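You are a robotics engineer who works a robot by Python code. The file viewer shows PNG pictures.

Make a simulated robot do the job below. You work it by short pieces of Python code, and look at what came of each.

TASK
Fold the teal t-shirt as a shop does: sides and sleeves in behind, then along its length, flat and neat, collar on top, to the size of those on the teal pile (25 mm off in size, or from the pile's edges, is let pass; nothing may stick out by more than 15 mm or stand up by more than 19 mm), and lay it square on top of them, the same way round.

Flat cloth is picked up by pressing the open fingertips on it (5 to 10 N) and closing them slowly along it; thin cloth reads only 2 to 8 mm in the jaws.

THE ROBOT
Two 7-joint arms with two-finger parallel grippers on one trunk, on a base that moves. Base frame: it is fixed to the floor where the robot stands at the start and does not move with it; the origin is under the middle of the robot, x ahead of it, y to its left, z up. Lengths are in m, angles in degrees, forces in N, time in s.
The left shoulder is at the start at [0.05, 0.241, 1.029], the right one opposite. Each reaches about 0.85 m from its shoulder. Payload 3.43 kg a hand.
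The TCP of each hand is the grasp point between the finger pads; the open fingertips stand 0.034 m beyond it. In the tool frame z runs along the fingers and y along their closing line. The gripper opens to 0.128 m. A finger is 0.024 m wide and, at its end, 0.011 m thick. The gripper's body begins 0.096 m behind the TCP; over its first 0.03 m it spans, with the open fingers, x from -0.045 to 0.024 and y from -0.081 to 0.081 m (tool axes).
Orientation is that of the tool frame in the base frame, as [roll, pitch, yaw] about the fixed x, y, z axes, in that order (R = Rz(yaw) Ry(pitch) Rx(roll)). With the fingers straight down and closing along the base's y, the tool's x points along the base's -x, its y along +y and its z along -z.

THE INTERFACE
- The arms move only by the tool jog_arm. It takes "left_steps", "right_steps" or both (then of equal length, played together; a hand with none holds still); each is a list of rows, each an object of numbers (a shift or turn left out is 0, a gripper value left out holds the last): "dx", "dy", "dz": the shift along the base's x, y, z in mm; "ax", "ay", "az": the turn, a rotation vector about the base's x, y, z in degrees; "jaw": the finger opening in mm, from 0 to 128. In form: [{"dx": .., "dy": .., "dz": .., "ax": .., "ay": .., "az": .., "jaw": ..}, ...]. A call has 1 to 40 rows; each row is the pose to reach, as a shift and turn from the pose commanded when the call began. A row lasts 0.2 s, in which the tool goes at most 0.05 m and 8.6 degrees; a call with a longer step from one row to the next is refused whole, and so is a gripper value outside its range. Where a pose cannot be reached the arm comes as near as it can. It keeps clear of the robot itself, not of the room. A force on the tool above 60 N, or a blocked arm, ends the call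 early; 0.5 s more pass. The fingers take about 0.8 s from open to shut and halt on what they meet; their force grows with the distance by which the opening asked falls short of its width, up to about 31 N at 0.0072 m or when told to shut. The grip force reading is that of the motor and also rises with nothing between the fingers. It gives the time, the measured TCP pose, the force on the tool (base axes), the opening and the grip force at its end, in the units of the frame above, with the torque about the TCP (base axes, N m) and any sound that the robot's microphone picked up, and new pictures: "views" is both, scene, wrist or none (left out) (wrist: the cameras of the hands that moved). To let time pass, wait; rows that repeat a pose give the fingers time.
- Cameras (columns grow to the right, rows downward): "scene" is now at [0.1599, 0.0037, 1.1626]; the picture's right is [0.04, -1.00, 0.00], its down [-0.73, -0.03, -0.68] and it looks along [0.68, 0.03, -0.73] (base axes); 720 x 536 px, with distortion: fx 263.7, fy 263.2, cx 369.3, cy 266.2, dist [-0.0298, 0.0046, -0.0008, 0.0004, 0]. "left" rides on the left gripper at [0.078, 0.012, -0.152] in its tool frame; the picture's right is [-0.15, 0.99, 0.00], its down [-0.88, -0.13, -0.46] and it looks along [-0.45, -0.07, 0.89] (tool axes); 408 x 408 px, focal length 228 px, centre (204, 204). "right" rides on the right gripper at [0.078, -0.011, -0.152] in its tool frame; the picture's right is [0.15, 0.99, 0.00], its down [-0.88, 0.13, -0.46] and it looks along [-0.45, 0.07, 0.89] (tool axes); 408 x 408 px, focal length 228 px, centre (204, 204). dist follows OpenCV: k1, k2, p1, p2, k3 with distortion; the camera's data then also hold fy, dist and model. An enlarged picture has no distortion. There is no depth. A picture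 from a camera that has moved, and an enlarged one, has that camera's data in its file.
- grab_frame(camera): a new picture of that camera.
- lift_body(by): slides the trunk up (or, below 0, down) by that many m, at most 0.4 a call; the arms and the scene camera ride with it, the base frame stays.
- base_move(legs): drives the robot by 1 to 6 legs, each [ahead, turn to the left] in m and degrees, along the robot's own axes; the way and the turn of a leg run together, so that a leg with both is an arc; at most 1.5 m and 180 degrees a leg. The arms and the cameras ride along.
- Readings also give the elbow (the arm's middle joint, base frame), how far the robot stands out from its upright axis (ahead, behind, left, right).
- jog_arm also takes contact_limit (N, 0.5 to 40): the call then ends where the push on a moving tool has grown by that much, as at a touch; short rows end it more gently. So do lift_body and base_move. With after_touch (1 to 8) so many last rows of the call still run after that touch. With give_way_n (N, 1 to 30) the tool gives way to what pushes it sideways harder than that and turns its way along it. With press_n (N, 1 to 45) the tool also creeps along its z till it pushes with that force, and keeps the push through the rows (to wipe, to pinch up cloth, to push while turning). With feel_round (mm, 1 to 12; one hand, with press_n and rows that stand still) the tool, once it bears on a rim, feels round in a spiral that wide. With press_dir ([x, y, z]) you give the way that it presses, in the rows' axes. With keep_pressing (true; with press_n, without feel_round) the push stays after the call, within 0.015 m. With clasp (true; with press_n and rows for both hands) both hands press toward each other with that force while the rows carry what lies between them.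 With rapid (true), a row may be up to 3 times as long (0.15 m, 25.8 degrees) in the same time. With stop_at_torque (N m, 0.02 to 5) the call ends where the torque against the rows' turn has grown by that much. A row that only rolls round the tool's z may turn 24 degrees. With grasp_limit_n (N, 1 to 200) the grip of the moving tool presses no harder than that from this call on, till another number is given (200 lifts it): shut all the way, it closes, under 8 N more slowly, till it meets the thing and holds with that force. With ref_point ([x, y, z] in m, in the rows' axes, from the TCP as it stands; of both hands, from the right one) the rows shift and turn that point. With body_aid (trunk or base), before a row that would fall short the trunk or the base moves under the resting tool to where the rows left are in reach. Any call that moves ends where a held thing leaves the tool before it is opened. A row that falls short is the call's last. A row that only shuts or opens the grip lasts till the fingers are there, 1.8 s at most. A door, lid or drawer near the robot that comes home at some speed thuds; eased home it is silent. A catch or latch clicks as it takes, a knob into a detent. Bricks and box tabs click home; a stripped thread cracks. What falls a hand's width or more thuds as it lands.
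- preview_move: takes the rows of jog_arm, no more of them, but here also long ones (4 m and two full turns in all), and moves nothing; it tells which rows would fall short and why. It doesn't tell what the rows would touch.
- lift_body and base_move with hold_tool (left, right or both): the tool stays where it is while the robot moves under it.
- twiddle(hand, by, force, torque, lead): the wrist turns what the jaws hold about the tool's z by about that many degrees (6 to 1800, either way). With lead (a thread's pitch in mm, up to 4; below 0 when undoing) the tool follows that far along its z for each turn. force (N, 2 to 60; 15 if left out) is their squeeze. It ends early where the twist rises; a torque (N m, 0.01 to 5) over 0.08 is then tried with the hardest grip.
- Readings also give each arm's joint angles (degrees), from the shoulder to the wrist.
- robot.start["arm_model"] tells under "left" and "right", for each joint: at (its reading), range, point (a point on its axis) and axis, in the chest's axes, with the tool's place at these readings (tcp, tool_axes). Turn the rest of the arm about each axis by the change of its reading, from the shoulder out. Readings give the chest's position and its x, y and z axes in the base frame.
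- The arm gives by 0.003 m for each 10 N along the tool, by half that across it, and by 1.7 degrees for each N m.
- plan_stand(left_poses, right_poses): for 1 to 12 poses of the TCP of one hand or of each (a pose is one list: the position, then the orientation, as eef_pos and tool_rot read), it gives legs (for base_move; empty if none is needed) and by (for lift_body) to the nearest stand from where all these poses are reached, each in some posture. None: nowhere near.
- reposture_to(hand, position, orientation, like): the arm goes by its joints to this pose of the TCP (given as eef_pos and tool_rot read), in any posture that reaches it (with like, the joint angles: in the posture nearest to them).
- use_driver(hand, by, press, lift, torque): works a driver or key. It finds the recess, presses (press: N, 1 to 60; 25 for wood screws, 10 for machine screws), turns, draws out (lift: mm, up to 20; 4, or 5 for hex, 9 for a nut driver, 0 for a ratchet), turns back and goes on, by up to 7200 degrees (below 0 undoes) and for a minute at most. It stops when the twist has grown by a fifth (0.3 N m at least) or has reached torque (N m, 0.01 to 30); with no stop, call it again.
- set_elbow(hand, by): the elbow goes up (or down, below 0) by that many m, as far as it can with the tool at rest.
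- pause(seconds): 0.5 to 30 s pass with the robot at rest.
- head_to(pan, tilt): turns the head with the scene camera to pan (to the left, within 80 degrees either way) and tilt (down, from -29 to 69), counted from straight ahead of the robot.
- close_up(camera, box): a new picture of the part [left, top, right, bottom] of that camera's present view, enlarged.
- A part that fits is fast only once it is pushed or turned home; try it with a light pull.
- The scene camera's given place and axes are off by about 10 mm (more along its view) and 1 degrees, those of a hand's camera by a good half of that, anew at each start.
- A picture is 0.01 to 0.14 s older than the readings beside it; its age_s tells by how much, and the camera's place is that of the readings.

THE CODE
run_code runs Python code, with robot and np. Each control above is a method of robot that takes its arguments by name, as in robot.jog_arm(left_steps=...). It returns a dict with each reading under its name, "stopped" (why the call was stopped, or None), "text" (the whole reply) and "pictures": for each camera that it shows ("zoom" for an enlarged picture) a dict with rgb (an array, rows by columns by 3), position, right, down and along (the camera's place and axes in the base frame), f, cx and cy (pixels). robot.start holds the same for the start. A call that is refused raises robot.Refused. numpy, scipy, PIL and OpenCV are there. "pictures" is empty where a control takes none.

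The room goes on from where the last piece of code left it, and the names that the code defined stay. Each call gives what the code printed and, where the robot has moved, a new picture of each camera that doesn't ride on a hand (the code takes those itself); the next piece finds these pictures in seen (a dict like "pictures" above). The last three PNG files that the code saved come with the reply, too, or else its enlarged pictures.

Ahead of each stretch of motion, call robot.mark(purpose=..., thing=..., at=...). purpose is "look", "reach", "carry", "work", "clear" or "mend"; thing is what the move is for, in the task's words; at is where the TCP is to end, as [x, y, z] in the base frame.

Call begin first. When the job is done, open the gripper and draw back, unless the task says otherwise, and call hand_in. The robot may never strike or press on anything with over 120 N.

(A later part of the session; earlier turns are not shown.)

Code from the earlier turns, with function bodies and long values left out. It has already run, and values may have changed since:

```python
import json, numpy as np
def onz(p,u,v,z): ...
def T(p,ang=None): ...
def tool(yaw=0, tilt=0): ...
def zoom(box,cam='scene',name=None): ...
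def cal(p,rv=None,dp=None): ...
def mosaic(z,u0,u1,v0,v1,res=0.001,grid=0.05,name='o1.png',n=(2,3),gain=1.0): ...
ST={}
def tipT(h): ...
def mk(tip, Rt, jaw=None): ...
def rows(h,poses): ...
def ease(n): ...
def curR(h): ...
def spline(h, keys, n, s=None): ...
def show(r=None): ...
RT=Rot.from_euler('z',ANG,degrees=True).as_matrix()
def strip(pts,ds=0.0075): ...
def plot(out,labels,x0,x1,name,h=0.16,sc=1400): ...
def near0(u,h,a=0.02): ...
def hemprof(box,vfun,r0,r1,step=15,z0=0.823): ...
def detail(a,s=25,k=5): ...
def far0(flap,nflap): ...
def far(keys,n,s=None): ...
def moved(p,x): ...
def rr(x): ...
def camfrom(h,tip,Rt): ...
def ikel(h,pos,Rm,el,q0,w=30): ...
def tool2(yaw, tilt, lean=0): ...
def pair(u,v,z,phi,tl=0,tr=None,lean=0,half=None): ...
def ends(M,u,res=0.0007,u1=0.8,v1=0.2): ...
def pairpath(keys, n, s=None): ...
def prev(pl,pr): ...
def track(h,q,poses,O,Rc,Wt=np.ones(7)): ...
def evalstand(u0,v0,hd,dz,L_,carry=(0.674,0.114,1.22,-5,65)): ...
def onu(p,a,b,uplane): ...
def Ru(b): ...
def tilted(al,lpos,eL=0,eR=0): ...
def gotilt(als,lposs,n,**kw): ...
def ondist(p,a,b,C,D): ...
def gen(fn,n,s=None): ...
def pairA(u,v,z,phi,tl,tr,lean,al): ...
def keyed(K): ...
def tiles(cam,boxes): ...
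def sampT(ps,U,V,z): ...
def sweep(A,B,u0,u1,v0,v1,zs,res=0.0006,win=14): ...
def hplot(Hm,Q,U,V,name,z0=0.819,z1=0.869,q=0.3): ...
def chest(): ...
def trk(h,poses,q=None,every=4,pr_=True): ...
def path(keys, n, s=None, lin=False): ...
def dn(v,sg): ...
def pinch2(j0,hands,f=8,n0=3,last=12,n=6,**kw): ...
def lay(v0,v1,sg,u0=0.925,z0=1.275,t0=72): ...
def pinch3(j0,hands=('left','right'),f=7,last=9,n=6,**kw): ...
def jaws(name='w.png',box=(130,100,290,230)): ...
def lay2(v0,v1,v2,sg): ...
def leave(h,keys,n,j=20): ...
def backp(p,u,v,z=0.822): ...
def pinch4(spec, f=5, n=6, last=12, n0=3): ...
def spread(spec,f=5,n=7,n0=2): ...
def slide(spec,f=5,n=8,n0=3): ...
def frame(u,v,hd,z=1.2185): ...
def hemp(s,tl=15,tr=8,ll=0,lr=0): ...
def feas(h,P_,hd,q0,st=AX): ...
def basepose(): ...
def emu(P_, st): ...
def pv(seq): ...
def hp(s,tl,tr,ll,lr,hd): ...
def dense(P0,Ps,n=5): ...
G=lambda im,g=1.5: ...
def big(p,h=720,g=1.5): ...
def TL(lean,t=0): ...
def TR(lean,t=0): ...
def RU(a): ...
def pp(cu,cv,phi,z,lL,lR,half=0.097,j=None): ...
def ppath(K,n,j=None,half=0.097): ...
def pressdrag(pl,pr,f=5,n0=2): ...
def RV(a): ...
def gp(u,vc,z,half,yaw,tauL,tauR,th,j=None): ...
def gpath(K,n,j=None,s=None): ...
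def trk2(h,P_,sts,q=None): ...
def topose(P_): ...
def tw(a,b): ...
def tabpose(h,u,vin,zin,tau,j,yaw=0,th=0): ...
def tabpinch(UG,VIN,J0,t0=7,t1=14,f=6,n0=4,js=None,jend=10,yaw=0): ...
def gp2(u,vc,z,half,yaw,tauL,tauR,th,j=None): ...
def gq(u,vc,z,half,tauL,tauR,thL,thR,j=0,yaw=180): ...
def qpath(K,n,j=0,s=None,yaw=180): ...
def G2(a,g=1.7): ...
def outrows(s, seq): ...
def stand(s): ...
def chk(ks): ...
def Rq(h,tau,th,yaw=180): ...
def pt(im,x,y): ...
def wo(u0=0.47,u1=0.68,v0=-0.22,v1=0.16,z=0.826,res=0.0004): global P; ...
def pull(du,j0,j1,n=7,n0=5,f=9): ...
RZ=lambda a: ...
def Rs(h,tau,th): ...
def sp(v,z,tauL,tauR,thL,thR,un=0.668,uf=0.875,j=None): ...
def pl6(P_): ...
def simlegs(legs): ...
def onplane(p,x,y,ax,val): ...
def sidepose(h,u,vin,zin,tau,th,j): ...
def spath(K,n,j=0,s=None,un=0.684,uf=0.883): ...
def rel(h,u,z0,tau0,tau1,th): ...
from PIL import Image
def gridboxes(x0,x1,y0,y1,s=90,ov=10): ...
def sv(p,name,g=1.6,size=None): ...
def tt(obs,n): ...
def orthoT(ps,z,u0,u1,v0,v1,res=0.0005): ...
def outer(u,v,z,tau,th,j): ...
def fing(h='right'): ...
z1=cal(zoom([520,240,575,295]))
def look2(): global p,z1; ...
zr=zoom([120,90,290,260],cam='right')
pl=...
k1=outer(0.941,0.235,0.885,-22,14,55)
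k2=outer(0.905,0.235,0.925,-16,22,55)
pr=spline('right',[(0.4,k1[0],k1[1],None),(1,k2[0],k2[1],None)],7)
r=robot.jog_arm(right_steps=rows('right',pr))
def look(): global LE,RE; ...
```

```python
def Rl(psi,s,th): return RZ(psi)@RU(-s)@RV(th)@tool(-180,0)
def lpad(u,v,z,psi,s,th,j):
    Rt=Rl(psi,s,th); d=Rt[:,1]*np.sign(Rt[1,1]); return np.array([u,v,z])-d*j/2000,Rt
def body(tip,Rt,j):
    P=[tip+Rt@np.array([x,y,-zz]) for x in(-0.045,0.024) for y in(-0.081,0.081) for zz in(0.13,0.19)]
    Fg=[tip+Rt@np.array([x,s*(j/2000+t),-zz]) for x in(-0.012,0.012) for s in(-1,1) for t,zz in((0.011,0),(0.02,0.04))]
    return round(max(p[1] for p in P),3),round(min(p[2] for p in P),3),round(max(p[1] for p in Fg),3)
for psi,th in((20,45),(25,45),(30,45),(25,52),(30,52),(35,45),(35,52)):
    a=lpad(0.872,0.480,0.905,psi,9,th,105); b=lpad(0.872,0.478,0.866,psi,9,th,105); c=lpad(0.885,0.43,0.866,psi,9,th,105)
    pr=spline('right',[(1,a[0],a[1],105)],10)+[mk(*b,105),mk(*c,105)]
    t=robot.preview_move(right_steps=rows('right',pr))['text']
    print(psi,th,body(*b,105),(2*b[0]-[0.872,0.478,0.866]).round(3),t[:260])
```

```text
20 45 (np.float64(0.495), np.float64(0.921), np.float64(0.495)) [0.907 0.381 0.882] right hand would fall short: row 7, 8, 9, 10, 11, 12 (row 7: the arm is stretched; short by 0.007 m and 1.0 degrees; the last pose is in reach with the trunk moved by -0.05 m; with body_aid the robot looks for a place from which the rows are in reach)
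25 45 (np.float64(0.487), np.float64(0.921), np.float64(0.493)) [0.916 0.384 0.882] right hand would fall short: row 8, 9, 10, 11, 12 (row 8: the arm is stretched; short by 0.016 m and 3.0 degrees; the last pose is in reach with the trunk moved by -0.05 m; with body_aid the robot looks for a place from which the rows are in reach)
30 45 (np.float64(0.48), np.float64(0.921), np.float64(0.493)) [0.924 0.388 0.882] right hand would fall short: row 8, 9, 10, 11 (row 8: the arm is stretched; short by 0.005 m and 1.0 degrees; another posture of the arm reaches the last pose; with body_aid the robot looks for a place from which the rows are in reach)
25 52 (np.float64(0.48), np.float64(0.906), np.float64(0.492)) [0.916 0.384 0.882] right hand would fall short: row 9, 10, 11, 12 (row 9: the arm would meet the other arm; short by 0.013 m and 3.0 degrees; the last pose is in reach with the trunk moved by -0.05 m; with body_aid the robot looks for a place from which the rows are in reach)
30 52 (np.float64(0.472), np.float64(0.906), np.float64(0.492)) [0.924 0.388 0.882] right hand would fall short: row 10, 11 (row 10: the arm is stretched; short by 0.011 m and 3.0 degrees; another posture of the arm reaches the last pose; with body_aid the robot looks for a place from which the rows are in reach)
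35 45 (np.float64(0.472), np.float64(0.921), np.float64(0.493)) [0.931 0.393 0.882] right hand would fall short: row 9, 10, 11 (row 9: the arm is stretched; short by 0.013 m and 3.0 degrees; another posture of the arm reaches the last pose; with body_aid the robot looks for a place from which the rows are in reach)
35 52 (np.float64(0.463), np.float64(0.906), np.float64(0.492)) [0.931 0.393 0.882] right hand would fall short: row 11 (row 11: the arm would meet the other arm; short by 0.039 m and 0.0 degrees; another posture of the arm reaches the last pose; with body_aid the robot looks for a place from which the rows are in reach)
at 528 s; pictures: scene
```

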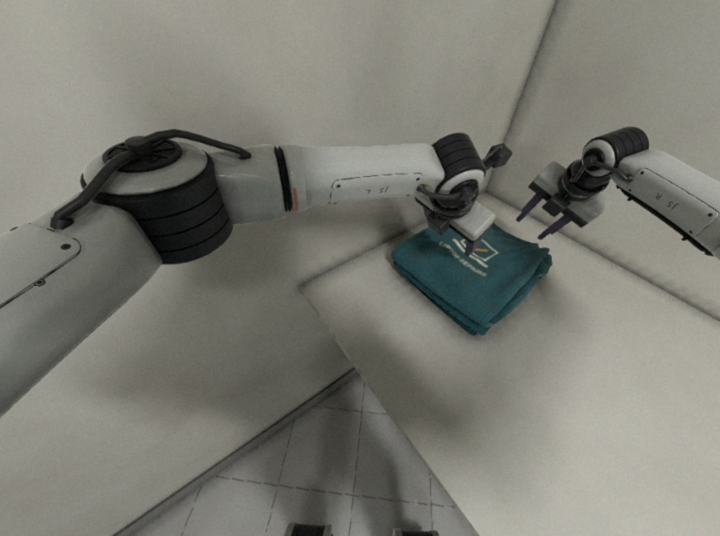

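```python
print(r['text'])
pl=spline('left',[(1,np.array([0.60,0.385,0.965]),Rs('left',-8,32),None)],10)
for psi,th,s in((30,45,4),(35,45,4),(40,45,4),(40,50,4),(45,45,4),(35,50,4)):
    a=lpad(0.868,0.480,0.915,psi,s,th,100); b=lpad(0.868,0.478,0.868,psi,s,th,100); c=lpad(0.885,0.455,0.868,psi,s,th,100)
    pr=spline('right',[(1,a[0],a[1],100)],10)+[mk(*b,100),mk(*c,100)]
    t=robot.preview_move(right_steps=rows('right',pr),left_steps=rows('left',pl+[pl[-1]]*2))['text']
    print(psi,th,body(*b,100),(2*b[0]-[0.868,0.478,0.868]).round(3),t[:200])
```

```text
time: 528.3
left_eef_pos: [0.4617, 0.5767, 0.9877]
left_tool_rot: [-168.4, -31.9, 25.2]
left_force: [0.4, 1.6, -0.5]
left_moment: [-0.22, 0.03, -0.22]
left_opening: 0.0896
left_grip_force: 0.0
left_joint angles: [89.5, -8.3, -96.0, 59.2, -110.9, 59.1, 27.7]
left_elbow: [0.079, 0.418, 1.211]
right_eef_pos: [0.7016, 0.604, 0.961]
right_tool_rot: [-163.9, -21.9, 24.9]
right_force: [-7.3, 7.4, 1.5]
right_moment: [-1.41, -1.01, -0.42]
right_opening: 0.0546
right_grip_force: 0.1
right_joint angles: [75.4, 40.8, -70.3, 60.7, -118.8, 70.2, 67.5]
right_elbow: [0.651, 0.209, 1.16]
right joints allow a turn about the tool's z of: [110.0, -240.0]
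trunk travel left (down, up): [-0.387, 0.014]
robot x, y, heading: [0.1614, 0.0311, 75.8]
stands out: [0.74, 0.28, 0.3, 0.5]
chest position: [0.1634, 0.0321, 1.2158]
chest axes: [[0.2447, 0.9696, 0.0], [-0.9696, 0.2447, 0.0001], [0.0001, 0.0, 1.0]]
head pan, tilt: [2.3, 47.1]
30 45 (np.float64(0.474), np.float64(0.926), np.float64(0.492)) [0.918 0.392 0.875] right hand would fall short: row 9, 10, 11, 12 (row 9: joint 4 at its end (1 is at the shoulder); short by 0.005 m and 1.0 degrees; the last pose is in reach with the trunk moved by -0.05 m; with body
35 45 (np.float64(0.467), np.float64(0.926), np.float64(0.492)) [0.925 0.396 0.875] right hand would fall short: row 10, 11, 12 (row 10: the arm is stretched; short by 0.01 m and 2.0 degrees; the last pose is in reach with the trunk moved by -0.05 m; with body_aid the robot looks for
40 45 (np.float64(0.459), np.float64(0.926), np.float64(0.492)) [0.932 0.402 0.875] right hand would fall short: row 10, 11, 12 (row 10: the arm is stretched; short by 0.007 m and 2.0 degrees; the last pose is in reach with the trunk moved by -0.05 m; with body_aid the robot looks fo
40 50 (np.float64(0.453), np.float64(0.915), np.float64(0.492)) [0.932 0.402 0.875] every row is in reach
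45 45 (np.float64(0.452), np.float64(0.926), np.float64(0.492)) [0.939 0.407 0.875] right hand would fall short: row 10, 11, 12 (row 10: the arm is stretched; short by 0.007 m and 2.0 degrees; the last pose is in reach with the trunk moved by -0.05 m; with body_aid the robot looks fo
35 50 (np.float64(0.461), np.float64(0.915), np.float64(0.492)) [0.925 0.396 0.875] right hand would fall short: row 11 (row 11: the arm is stretched; short by 0.01 m and 0.0 degrees; another posture of the arm reaches the last pose; with body_aid the robot looks for a place from whi
at 528 s; pictures: scene
```

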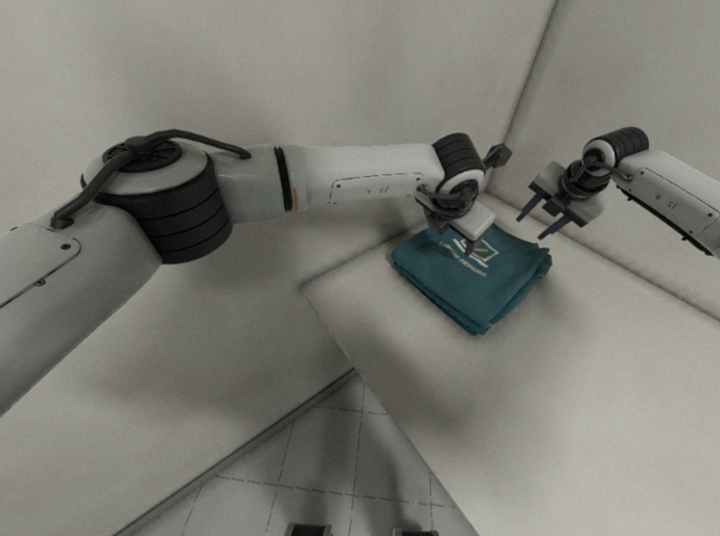

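```python
LA,RA=LE,RE
pl=spline('left',[(1,np.array([0.70,0.372,0.915]),Rs('left',0,38),80)],6)
pr=spline('right',[(1,np.array([0.85,0.268,0.915]),Rs('right',0,20),64)],6)
okk=prev(pl+[mk((0.70,0.372,0.872),Rs('left',0,38),80),mk((0.711,0.366,0.872),RZ(-3.5)@Rs('left',0,38),80)],pr+[mk((0.85,0.268,0.868),Rs('right',0,20),64),mk((0.852,0.25,0.868),RZ(-3.5)@Rs('right',0,20),64)])
if okk:
    robot.mark(purpose='mend',thing='teal t-shirt',at=[float(x) for x in pr[-1][0]])
    r=robot.jog_arm(left_steps=rows('left',pl),right_steps=rows('right',pr)); show(r)
    LB=tiles('left',gridboxes(100,408,0,270)); RB=tiles('right',gridboxes(0,400,20,290))
    zs=np.arange(0.845,0.915,0.001)
    H1,Q1,U,V=sweep(LA,LB,0.59,0.99,0.12,0.48,zs,res=0.0005,win=14)
    H2,Q2,U,V=sweep(RA,RB,0.59,0.99,0.12,0.48,zs,res=0.0005,win=14)
    hplot(H1,Q1,U,V,'h1.png',z0=0.85,z1=0.91); hplot(H2,Q2,U,V,'h2.png',z0=0.85,z1=0.91)
```

```text
every row is in reach
max step 0.047 3.5
stopped: None
left tip [0.6991 0.372  0.9146] z [ 0.61  0.01 -0.79] F [-0.1  1.7  0.1] open 0.0801 grip 0.1 elbow [0.24 0.35 1.16] [79.7, -5.7, -89.0, 45.1, -99.4, 46.6, 0.6]
right tip [0.8488 0.2683 0.9151] z [ 0.34 -0.   -0.94] F [-4.6  9.4  0.7] open 0.0668 grip 0.0 elbow [ 0.65 -0.01  1.17] [79.5, 26.7, -76.1, 50.5, -122.1, 85.6, 73.6]
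t 530.3 chest [ 0.162 -0.04   1.216]
at 530 s; pictures: scene, h1.png, h2.png
```

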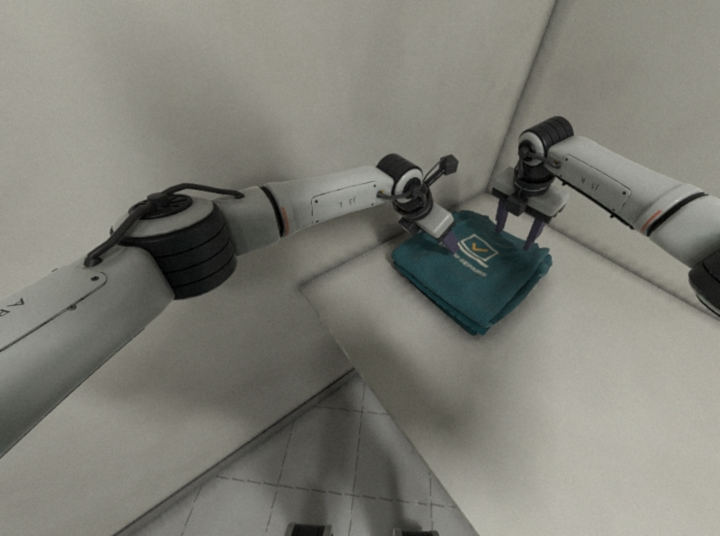

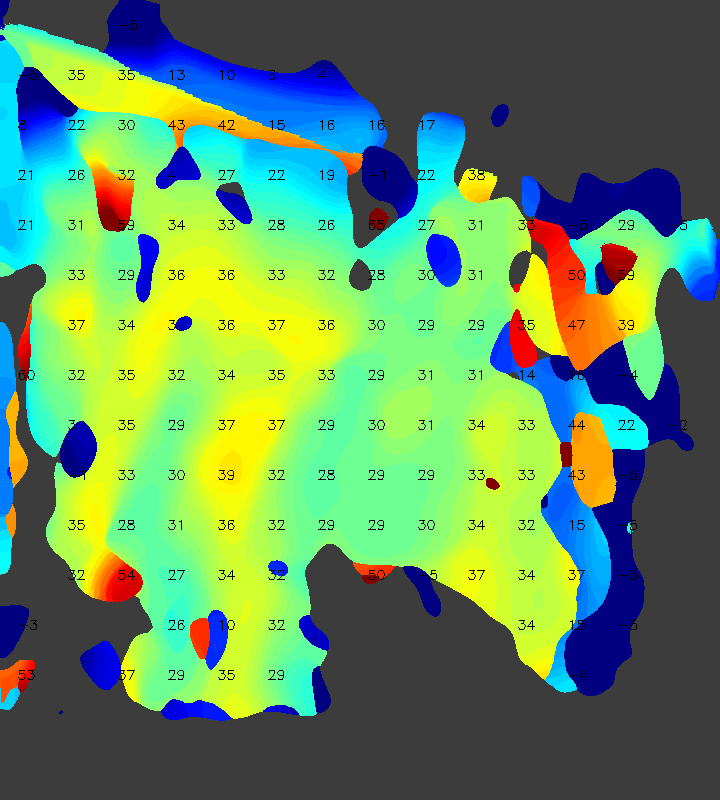

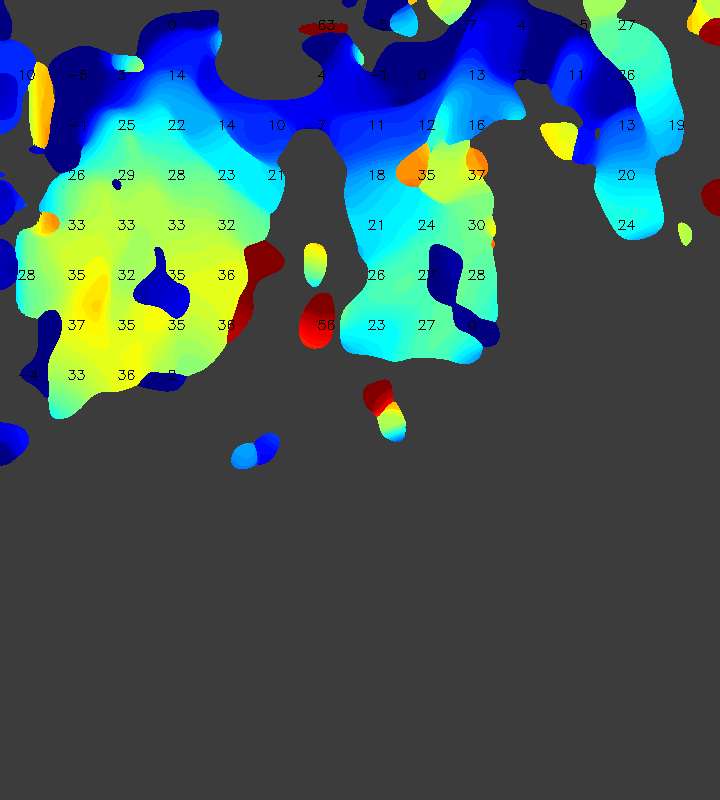

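```python
pl=spline('left',[(1,np.array([0.70,0.372,0.877]),Rs('left',0,38),None)],6)
pr=spline('right',[(1,np.array([0.85,0.268,0.872]),Rs('right',0,20),None)],6)
def rigid(p,a,t,c=np.array([0.62,0.153,0])): return c+RZ(a)@(p-c)+np.array(t)
robot.mark(purpose='mend',thing='teal t-shirt',at=[float(x) for x in mk(rigid(np.array([0.85,0.268,0.87]),-3.8,(-0.004,0,0)),Rs('right',0,20))[0]])
r=robot.jog_arm(left_steps=rows('left',pl),right_steps=rows('right',pr)); show(r)
P_={h:[mk(rigid(tipT(h),-3.8*k,(-0.004*k,0,0)),RZ(-3.8*k)@curR(h)) for k in ease(8)] for h in('left','right')}
r=pressdrag(P_['left'],P_['right'],f=5,n0=4)
look()
```

```text
stopped: None
left tip [0.7003 0.3722 0.8784] z [ 0.62 -0.01 -0.79] F [0.4 2.5 0.3] open 0.0801 grip 0.0 elbow [0.24 0.34 1.14] [75.7, -7.4, -89.0, 40.3, -98.8, 43.0, -3.4]
right tip [0.8503 0.2682 0.8728] z [ 0.34  0.   -0.94] F [-5.1  9.7  2.9] open 0.0637 grip 0.4 elbow [ 0.65 -0.01  1.15] [75.8, 25.9, -77.0, 48.3, -123.3, 80.6, 74.2]
t 531.9 chest [ 0.161 -0.04   1.216]
stopped: None
left tip [0.7099 0.3676 0.8743] z [ 0.62 -0.04 -0.79] F [-2.4  4.6  4.8] open 0.0801 grip 0.6 elbow [0.25 0.32 1.14] [74.6, -12.2, -85.7, 30.6, -94.0, 43.9, -16.3]
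right tip [0.8519 0.2551 0.8715] z [ 0.34 -0.02 -0.94] F [-5.6 12.9  5.4] open 0.0637 grip 0.1 elbow [ 0.65 -0.02  1.15] [75.2, 27.7, -76.8, 50.7, -123.7, 81.6, 78.5]
t 534.7 chest [ 0.16  -0.04   1.216]
c.png (1080, 810)
at 535 s; pictures: scene, b.png, a.png, c.png
```

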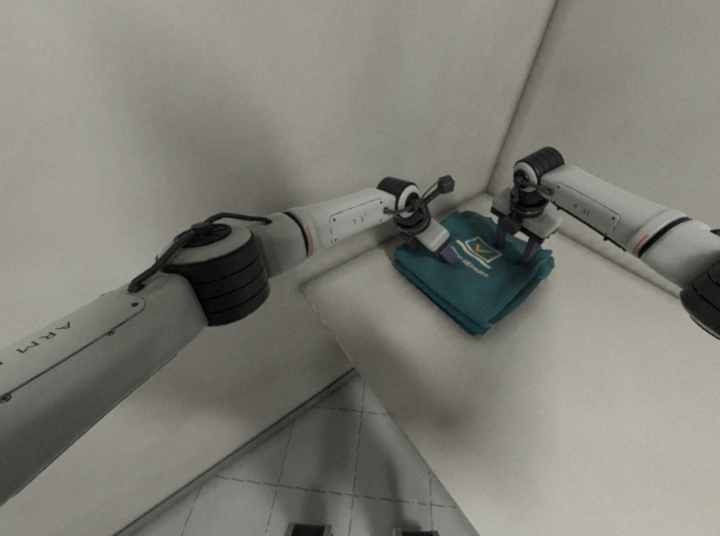

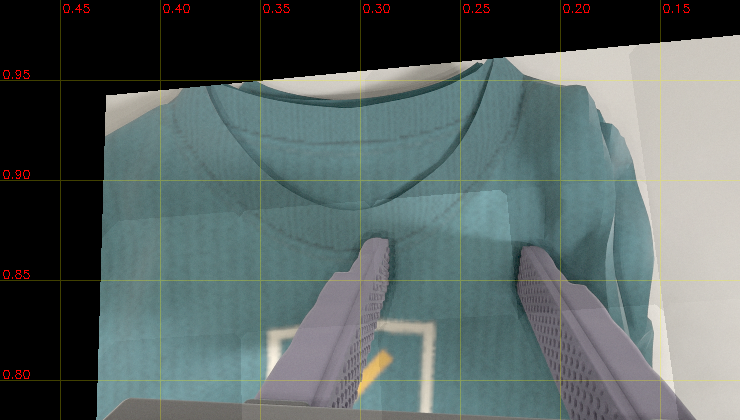

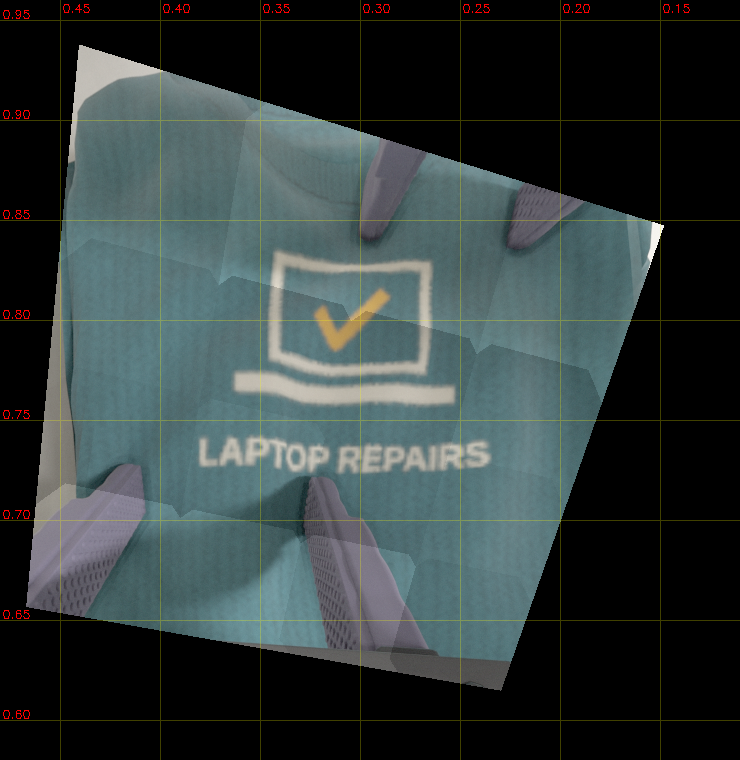

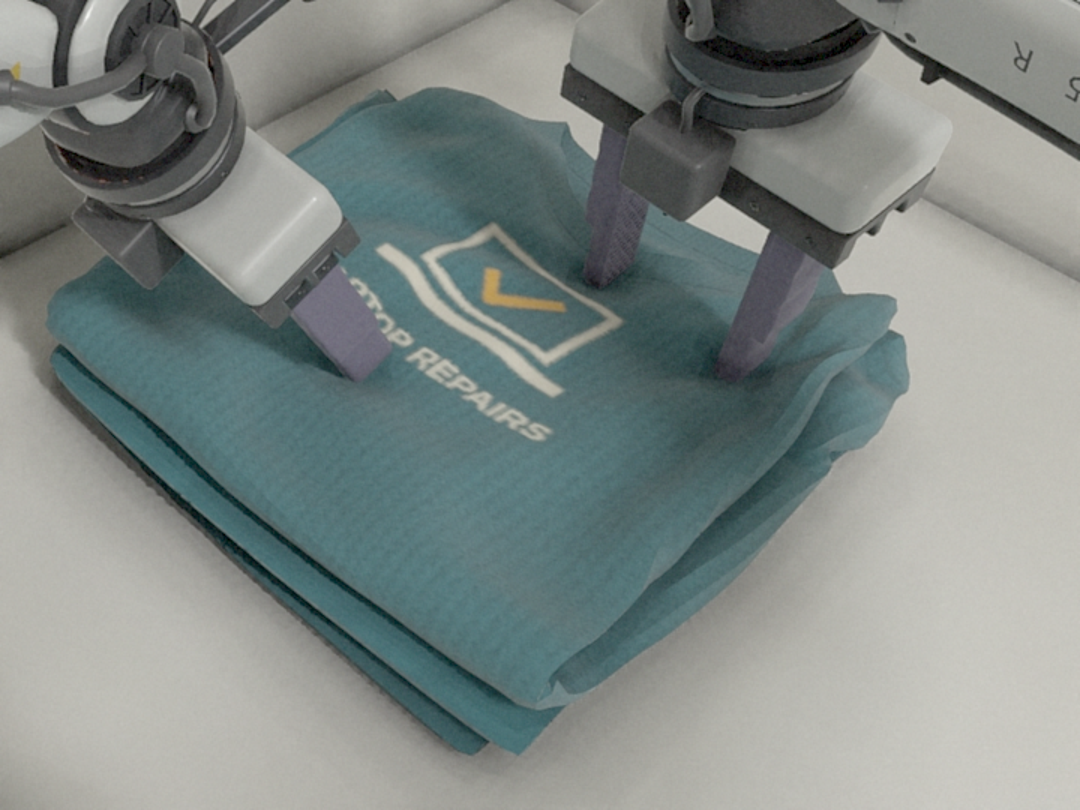

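```python
_=mosaic(0.872,0.56,1.02,0.08,0.52,res=0.0005,gain=1.7,name='o3.png')
z=cal(zoom([425,200,485,245])); sv(z,'a.png',g=1.9)
LE2=tiles('left',gridboxes(0,190,0,270)); Image.fromarray(orthoT(LE2+LE,0.872,0.64,0.96,0.33,0.50,res=0.0004)).save('b.png')
```

```text
a.png (720, 540)
at 535 s; pictures: o3.png, a.png, b.png
```

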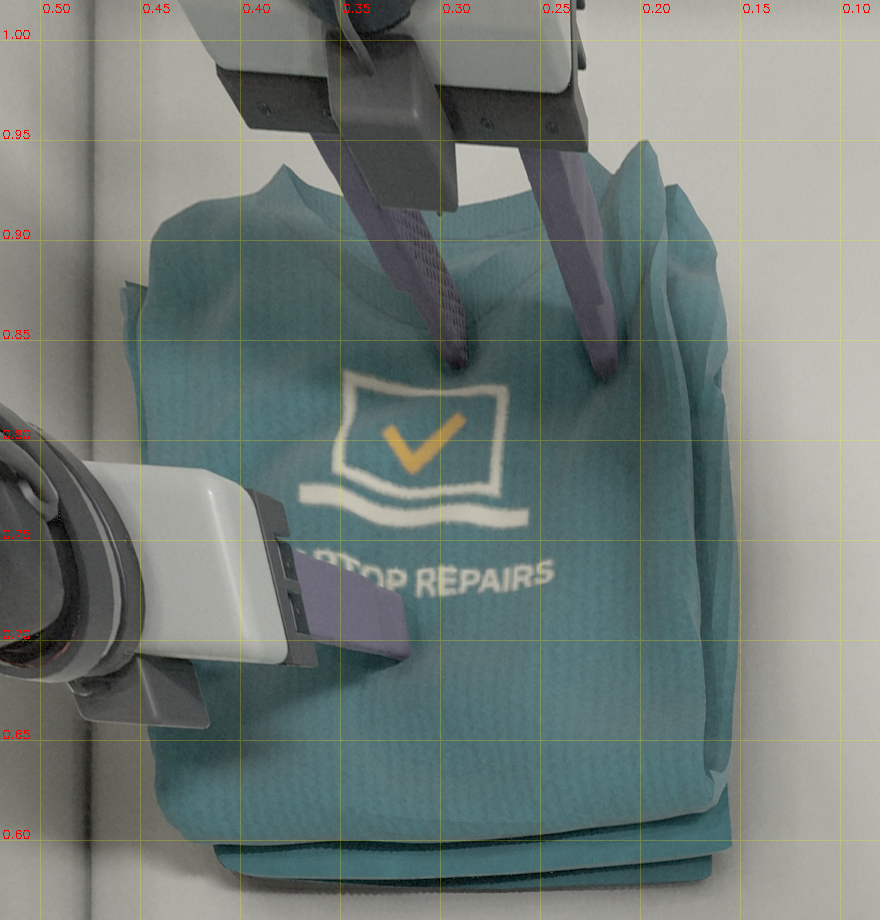

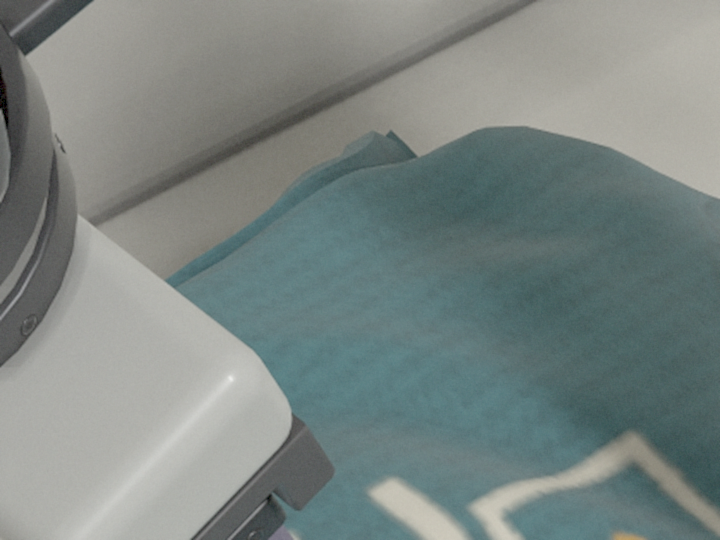

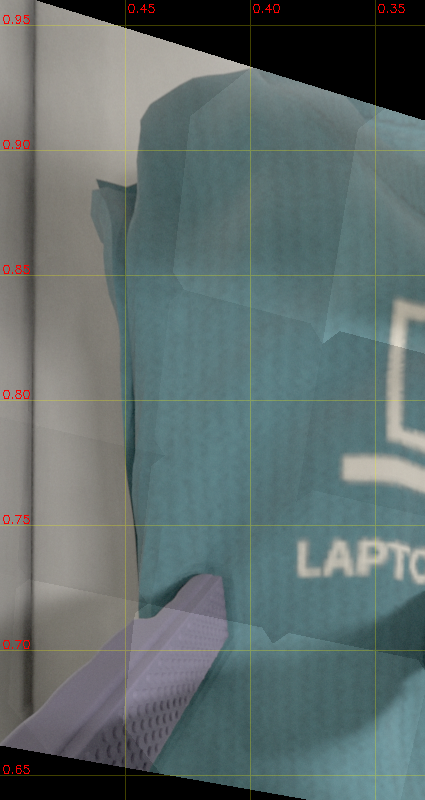

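```python
a=np.array(Image.open('o2.png'))[760:910,130:780]; b=np.array(Image.open('o3.png'))[760:910,130:780]
Image.fromarray(np.vstack([a,b])).resize((1300,600),Image.BICUBIC).save('a.png')
```

```text
at 535 s; pictures: a.png
```

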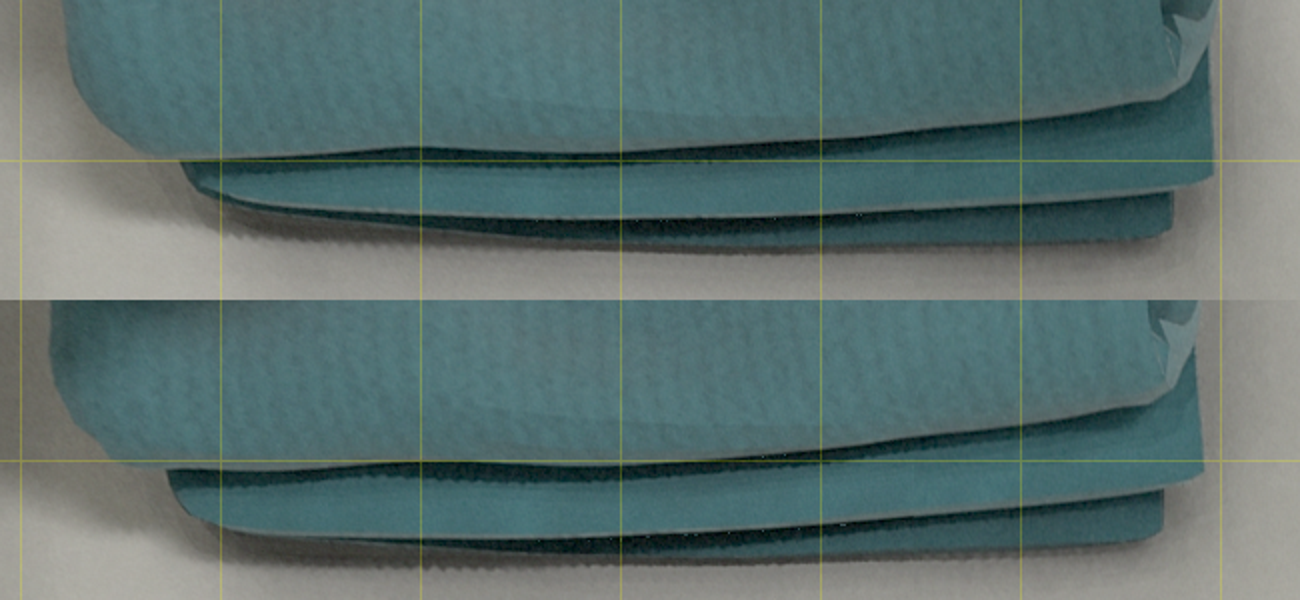

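```python
pl=spline('left',[(0.4,tipT('left')+[-0.002,0,0.03],curR('left'),None),(1,np.array([0.67,0.385,0.965]),Rs('left',-6,34),None)],7)
pr=spline('right',[(0.45,tipT('right')+[0,-0.003,0.035],curR('right'),None),(1,np.array([0.83,0.215,0.945]),Rs('right',-8,22),None)],7)
if prev(pl,pr):
    robot.mark(purpose='mend',thing='teal t-shirt',at=[float(x) for x in pr[-1][0]])
    r=robot.jog_arm(left_steps=rows('left',pl),right_steps=rows('right',pr)); show(r); look()
    _=mosaic(0.872,0.56,1.02,0.08,0.52,res=0.0005,gain=1.7,name='o3.png')
```

```text
every row is in reach
max step 0.02 3.0
stopped: None
left tip [0.6711 0.384  0.9616] z [ 0.56  0.1  -0.82] F [-0.7  2.6 -0.2] open 0.0801 grip 0.0 elbow [0.22 0.38 1.2 ] [87.2, -0.9, -91.9, 57.3, -103.8, 54.3, 14.0]
right tip [0.8312 0.2125 0.9422] z [ 0.37  0.13 -0.92] F [-4.7 10.7  0.4] open 0.0637 grip 0.0 elbow [ 0.68 -0.12  1.17] [75.7, 47.4, -72.8, 83.3, -121.3, 85.3, 83.1]
t 536.6 chest [ 0.162 -0.04   1.216]
c.png (1080, 810)
at 537 s; pictures: scene, a.png, c.png, o3.png
```

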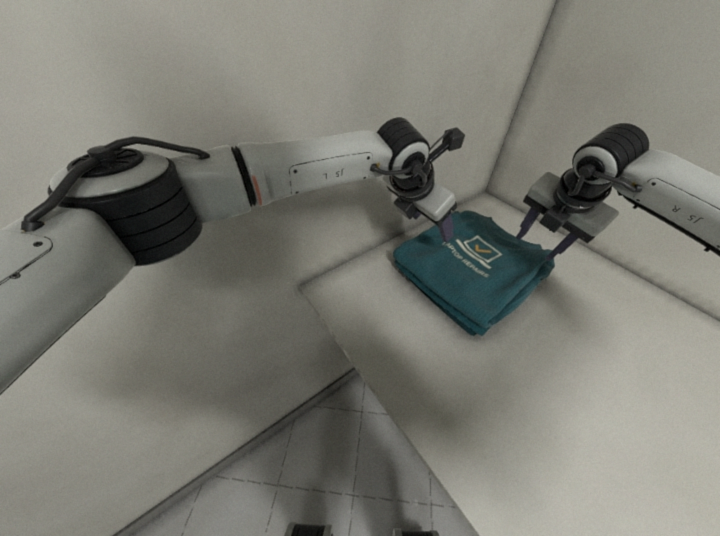

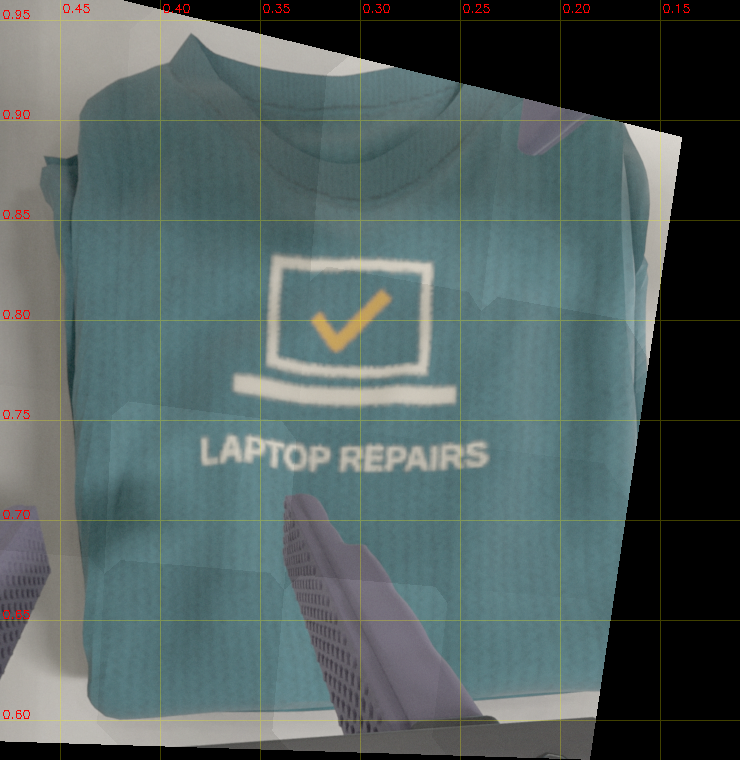

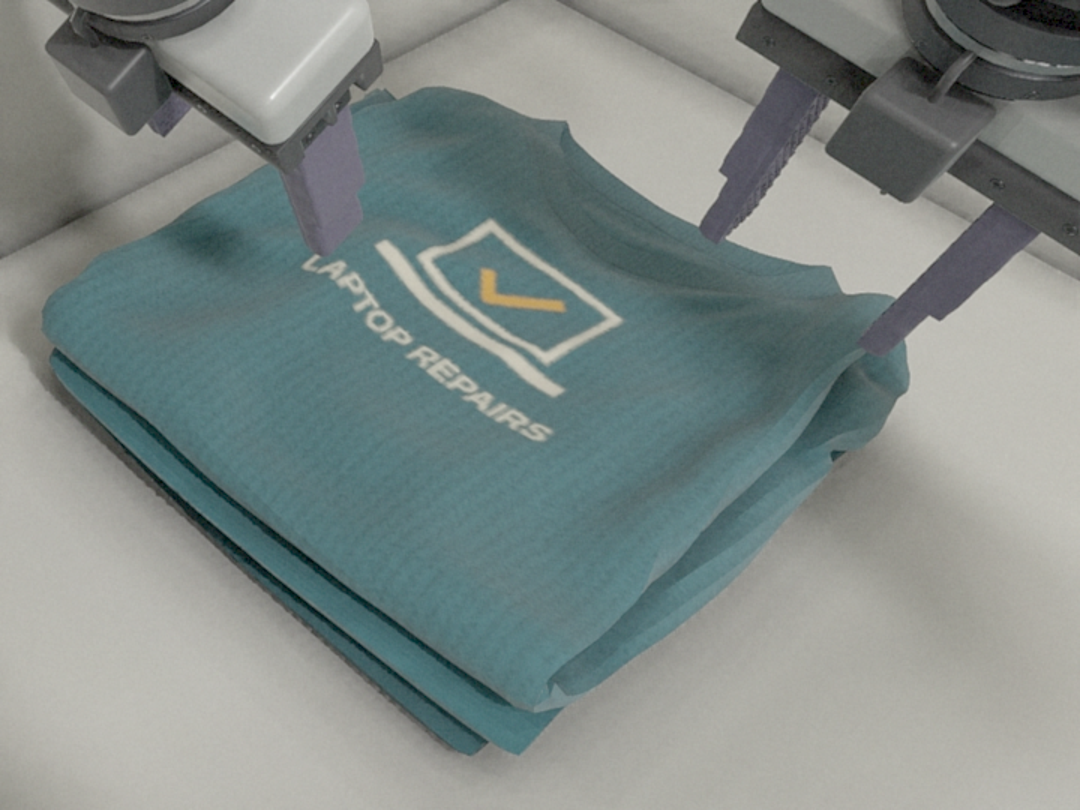

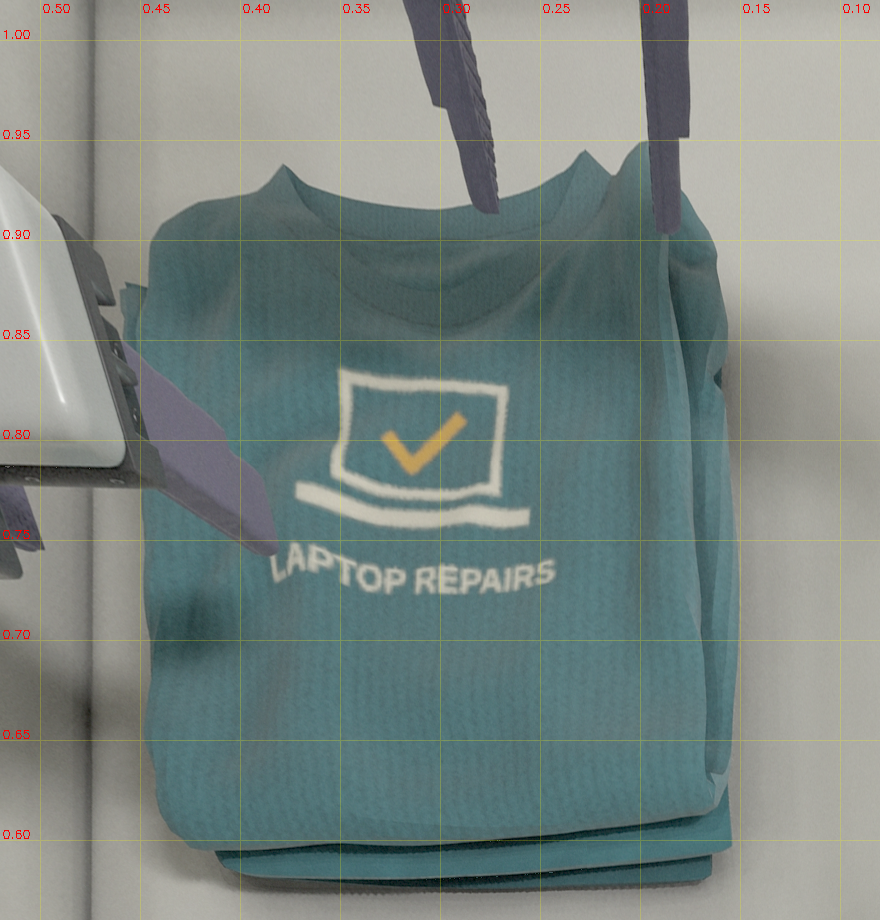

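```python
Image.fromarray(orthoT(RE,0.872,0.76,0.99,0.11,0.40,res=0.0004)).save('b.png'); print(T(np.array(RE[0]['position'])))
D=0.09
pl=spline('left',[(1,np.array([0.54,0.365,1.075]),Rs('left',-10,28),None)],12)
for psi,th in((12,45),(16,45),(20,45),(20,40),(24,42)):
    a=lpad(0.868,0.474,0.905+D,psi,10,th,105); b=lpad(0.868,0.472,0.862+D,psi,10,th,105); c=lpad(0.872,0.43,0.868+D,psi,10,th,105)
    pr=spline('right',[(1,a[0],a[1],105)],12)+[mk(*b,105),mk(*c,105)]
    t=robot.preview_move(right_steps=rows('right',pr),left_steps=rows('left',pl+[pl[-1]]*2))['text']
    print(psi,th,body(*b,105),(2*b[0]-[0.868,0.472,0.862+2*D]).round(3),t[:200])
```

```text
[0.83388879 0.19815525 1.1441    ]
12 45 (np.float64(0.502), np.float64(1.006), np.float64(0.493)) [0.889 0.371 0.88 ] right hand would fall short: row 10, 11, 12, 13 (row 10: joint 4 at its end (1 is at the shoulder); short by 0.017 m and 2.0 degrees; the last pose is in reach with the trunk moved by -0.05 m; with bo
16 45 (np.float64(0.496), np.float64(1.006), np.float64(0.492)) [0.897 0.373 0.88 ] right hand would fall short: row 10, 11, 12, 13 (row 10: the arm is stretched; short by 0.008 m and 1.0 degrees; another posture of the arm reaches the last pose; with body_aid the robot looks for a p
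20 45 (np.float64(0.491), np.float64(1.006), np.float64(0.49)) [0.903 0.375 0.88 ] right hand would fall short: row 11, 12, 13 (row 11: the arm is stretched; short by 0.014 m and 2.0 degrees; another posture of the arm reaches the last pose; with body_aid the robot looks for a place
20 40 (np.float64(0.495), np.float64(1.017), np.float64(0.491)) [0.903 0.375 0.88 ] right hand would fall short: row 10, 11, 12, 13 (row 10: the arm is stretched; short by 0.017 m and 2.0 degrees; another posture of the arm reaches the last pose; with body_aid the robot looks for a p
24 42 (np.float64(0.487), np.float64(1.013), np.float64(0.489)) [0.91  0.378 0.88 ] right hand would fall short: row 11, 12, 13 (row 11: joint 4 at its end (1 is at the shoulder); short by 0.018 m and 2.0 degrees; another posture of the arm reaches the last pose; with body_aid the ro
at 537 s; pictures: scene, b.png
```

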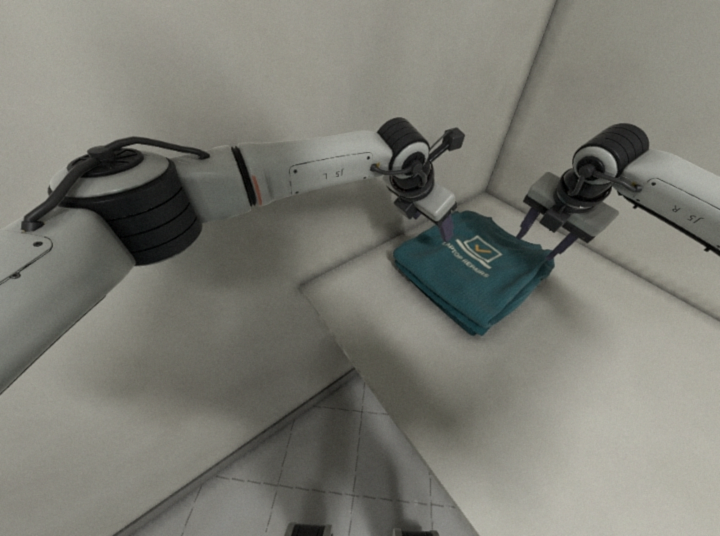

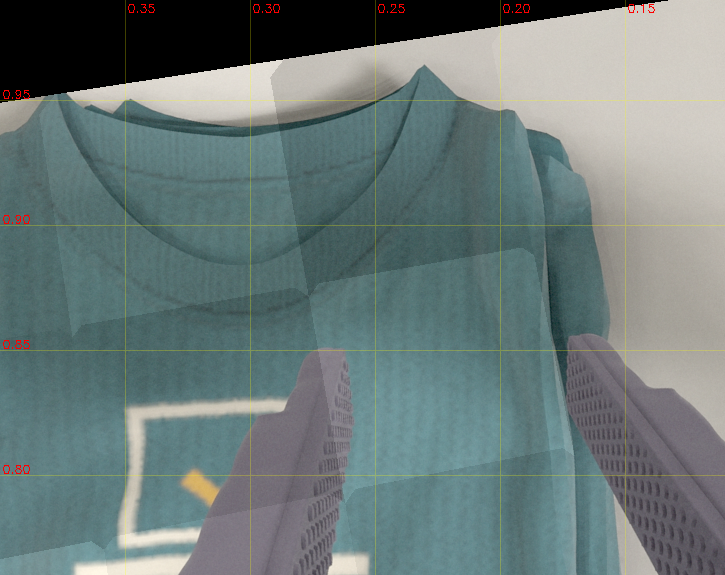

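```python
for D,psi,th in((0,36,54),(0,40,54),(0,44,52),(0.10,24,53),(0.10,28,52),(0.12,22,53)):
    pl=spline('left',[(1,np.array([0.54,0.365,0.99+D]),Rs('left',-10,28),None)],12)
    a=lpad(0.866,0.474,0.90+D,psi,10,th,105); b=lpad(0.866,0.472,0.864+D,psi,10,th,105); c=lpad(0.870,0.43,0.870+D,psi,10,th,105)
    pr=spline('right',[(1,a[0],a[1],105)],12)+[mk(*b,105),mk(*c,105)]
    t=robot.preview_move(right_steps=rows('right',pr),left_steps=rows('left',pl+[pl[-1]]*2))['text']
    print(D,psi,th,np.array(body(*b,105))-[0,D,0],(2*b[0]-[0.866,0.472,0.864+2*D]).round(3),t[:200])
```

```text
0 36 54 [0.455 0.898 0.486] [0.927 0.388 0.882] every row is in reach
0 40 54 [0.448 0.898 0.486] [0.932 0.393 0.882] every row is in reach
0 44 52 [0.444 0.903 0.486] [0.938 0.398 0.882] every row is in reach
0.1 24 53 [0.477 0.901 0.486] [0.908 0.378 0.882] every row is in reach
0.1 28 52 [0.471 0.903 0.486] [0.915 0.381 0.882] every row is in reach
0.12 22 53 [0.48  0.901 0.486] [0.905 0.376 0.882] every row is in reach
at 537 s; pictures: scene
```

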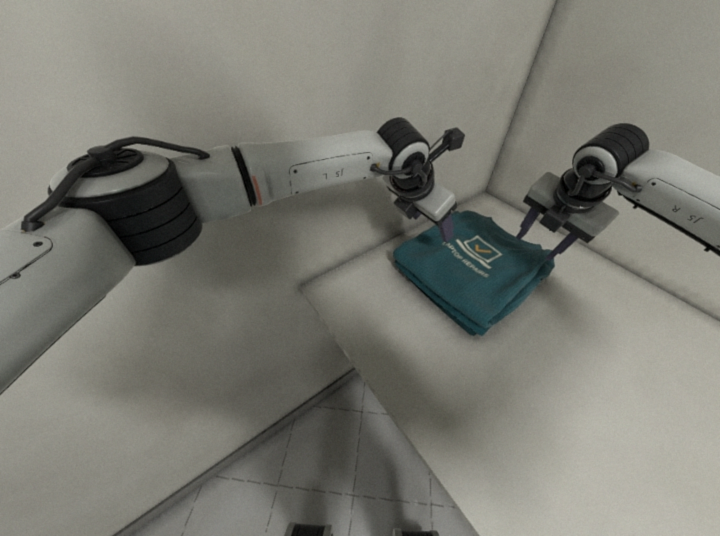

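```python
LA,RA=LE,RE
D=0.10; psi,th,s,J=26,52,12,115
pl=spline('left',[(1,np.array([0.54,0.365,0.99+D]),Rs('left',-10,28),None)],13)
a=lpad(0.866,0.474,0.905+D,psi,s,th,J); b=lpad(0.866,0.472,0.864+D,psi,s,th,J); c=lpad(0.870,0.43,0.870+D,psi,s,th,J)
pr=spline('right',[(1,a[0],a[1],J)],13)
print(body(*b,J))
if prev(pl+[pl[-1]]*2,pr+[mk(*b,J),mk(*c,J)]):
    robot.mark(purpose='mend',thing='teal t-shirt',at=[float(x) for x in pr[-1][0]-[0,0,D]])
    r=robot.jog_arm(left_steps=rows('left',pl),right_steps=rows('right',pr)); show(r); fing()
    RA2=tiles('right',gridboxes(40,408,60,290))
    print(ST['stands out'],ST['trunk travel left (down, up)'])
    dz=0.905-(tipT('right')[2]-ST['right_opening']/2*np.sin(np.radians(s))); print(dz)
    r=robot.lift_body(by=float(max(dz,-0.105))); show(r); fing()
    RE=tiles('right',gridboxes(40,408,60,290))
    Image.fromarray(orthoT(RE,0.872,0.80,0.99,0.28,0.51,res=0.0003)).save('b.png')
    p=robot.grab_frame(camera='right')['pictures']['right']; sv(p,'a.png',size=(816,816),g=1.8)
```

```text
(np.float64(0.473), np.float64(1.003), np.float64(0.487))
every row is in reach
max step 0.043 4.1
stopped: None
left tip [0.5401 0.3646 1.09  ] z [ 0.46  0.17 -0.87] F [ 0.7  2.7 -0.4] open 0.0801 grip 0.1 elbow [0.14 0.42 1.29] [103.5, 16.8, -87.2, 90.9, -97.6, 75.6, 28.0]
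right tip [0.891  0.4238 1.0167] z [ 0.76  0.23 -0.6 ] F [-4.1 10.5 -1.1] open 0.1148 grip 0.1 elbow [0.59 0.08 1.19] [85.5, 6.5, -86.6, 30.6, -144.1, 63.4, 56.6]
t 540.0 chest [ 0.161 -0.04   1.216]
right-side pad [0.9156 0.3733 1.0284] left-side pad [0.8664 0.4743 1.0049]
[0.86, 0.28, 0.37, 0.34] [-0.387, 0.014]
-0.09973638514340388
stopped: None
left tip [0.54   0.3646 0.9911] z [ 0.46  0.17 -0.87] F [ 0.9  3.1 -0.2] open 0.0801 grip 0.1 elbow [0.14 0.42 1.19] [103.6, 16.9, -87.4, 91.0, -97.6, 75.3, 28.1]
right tip [0.8909 0.4233 0.9175] z [ 0.77  0.23 -0.6 ] F [-5.   9.9 -1.3] open 0.1148 grip 0.0 elbow [0.59 0.08 1.09] [85.2, 6.5, -85.9, 30.7, -144.7, 63.5, 56.6]
t 541.9 chest [ 0.161 -0.04   1.118]
right-side pad [0.9154 0.3727 0.9292] left-side pad [0.8664 0.4738 0.9057]
a.png (816, 816)
at 542 s; pictures: scene, b.png, a.png
```

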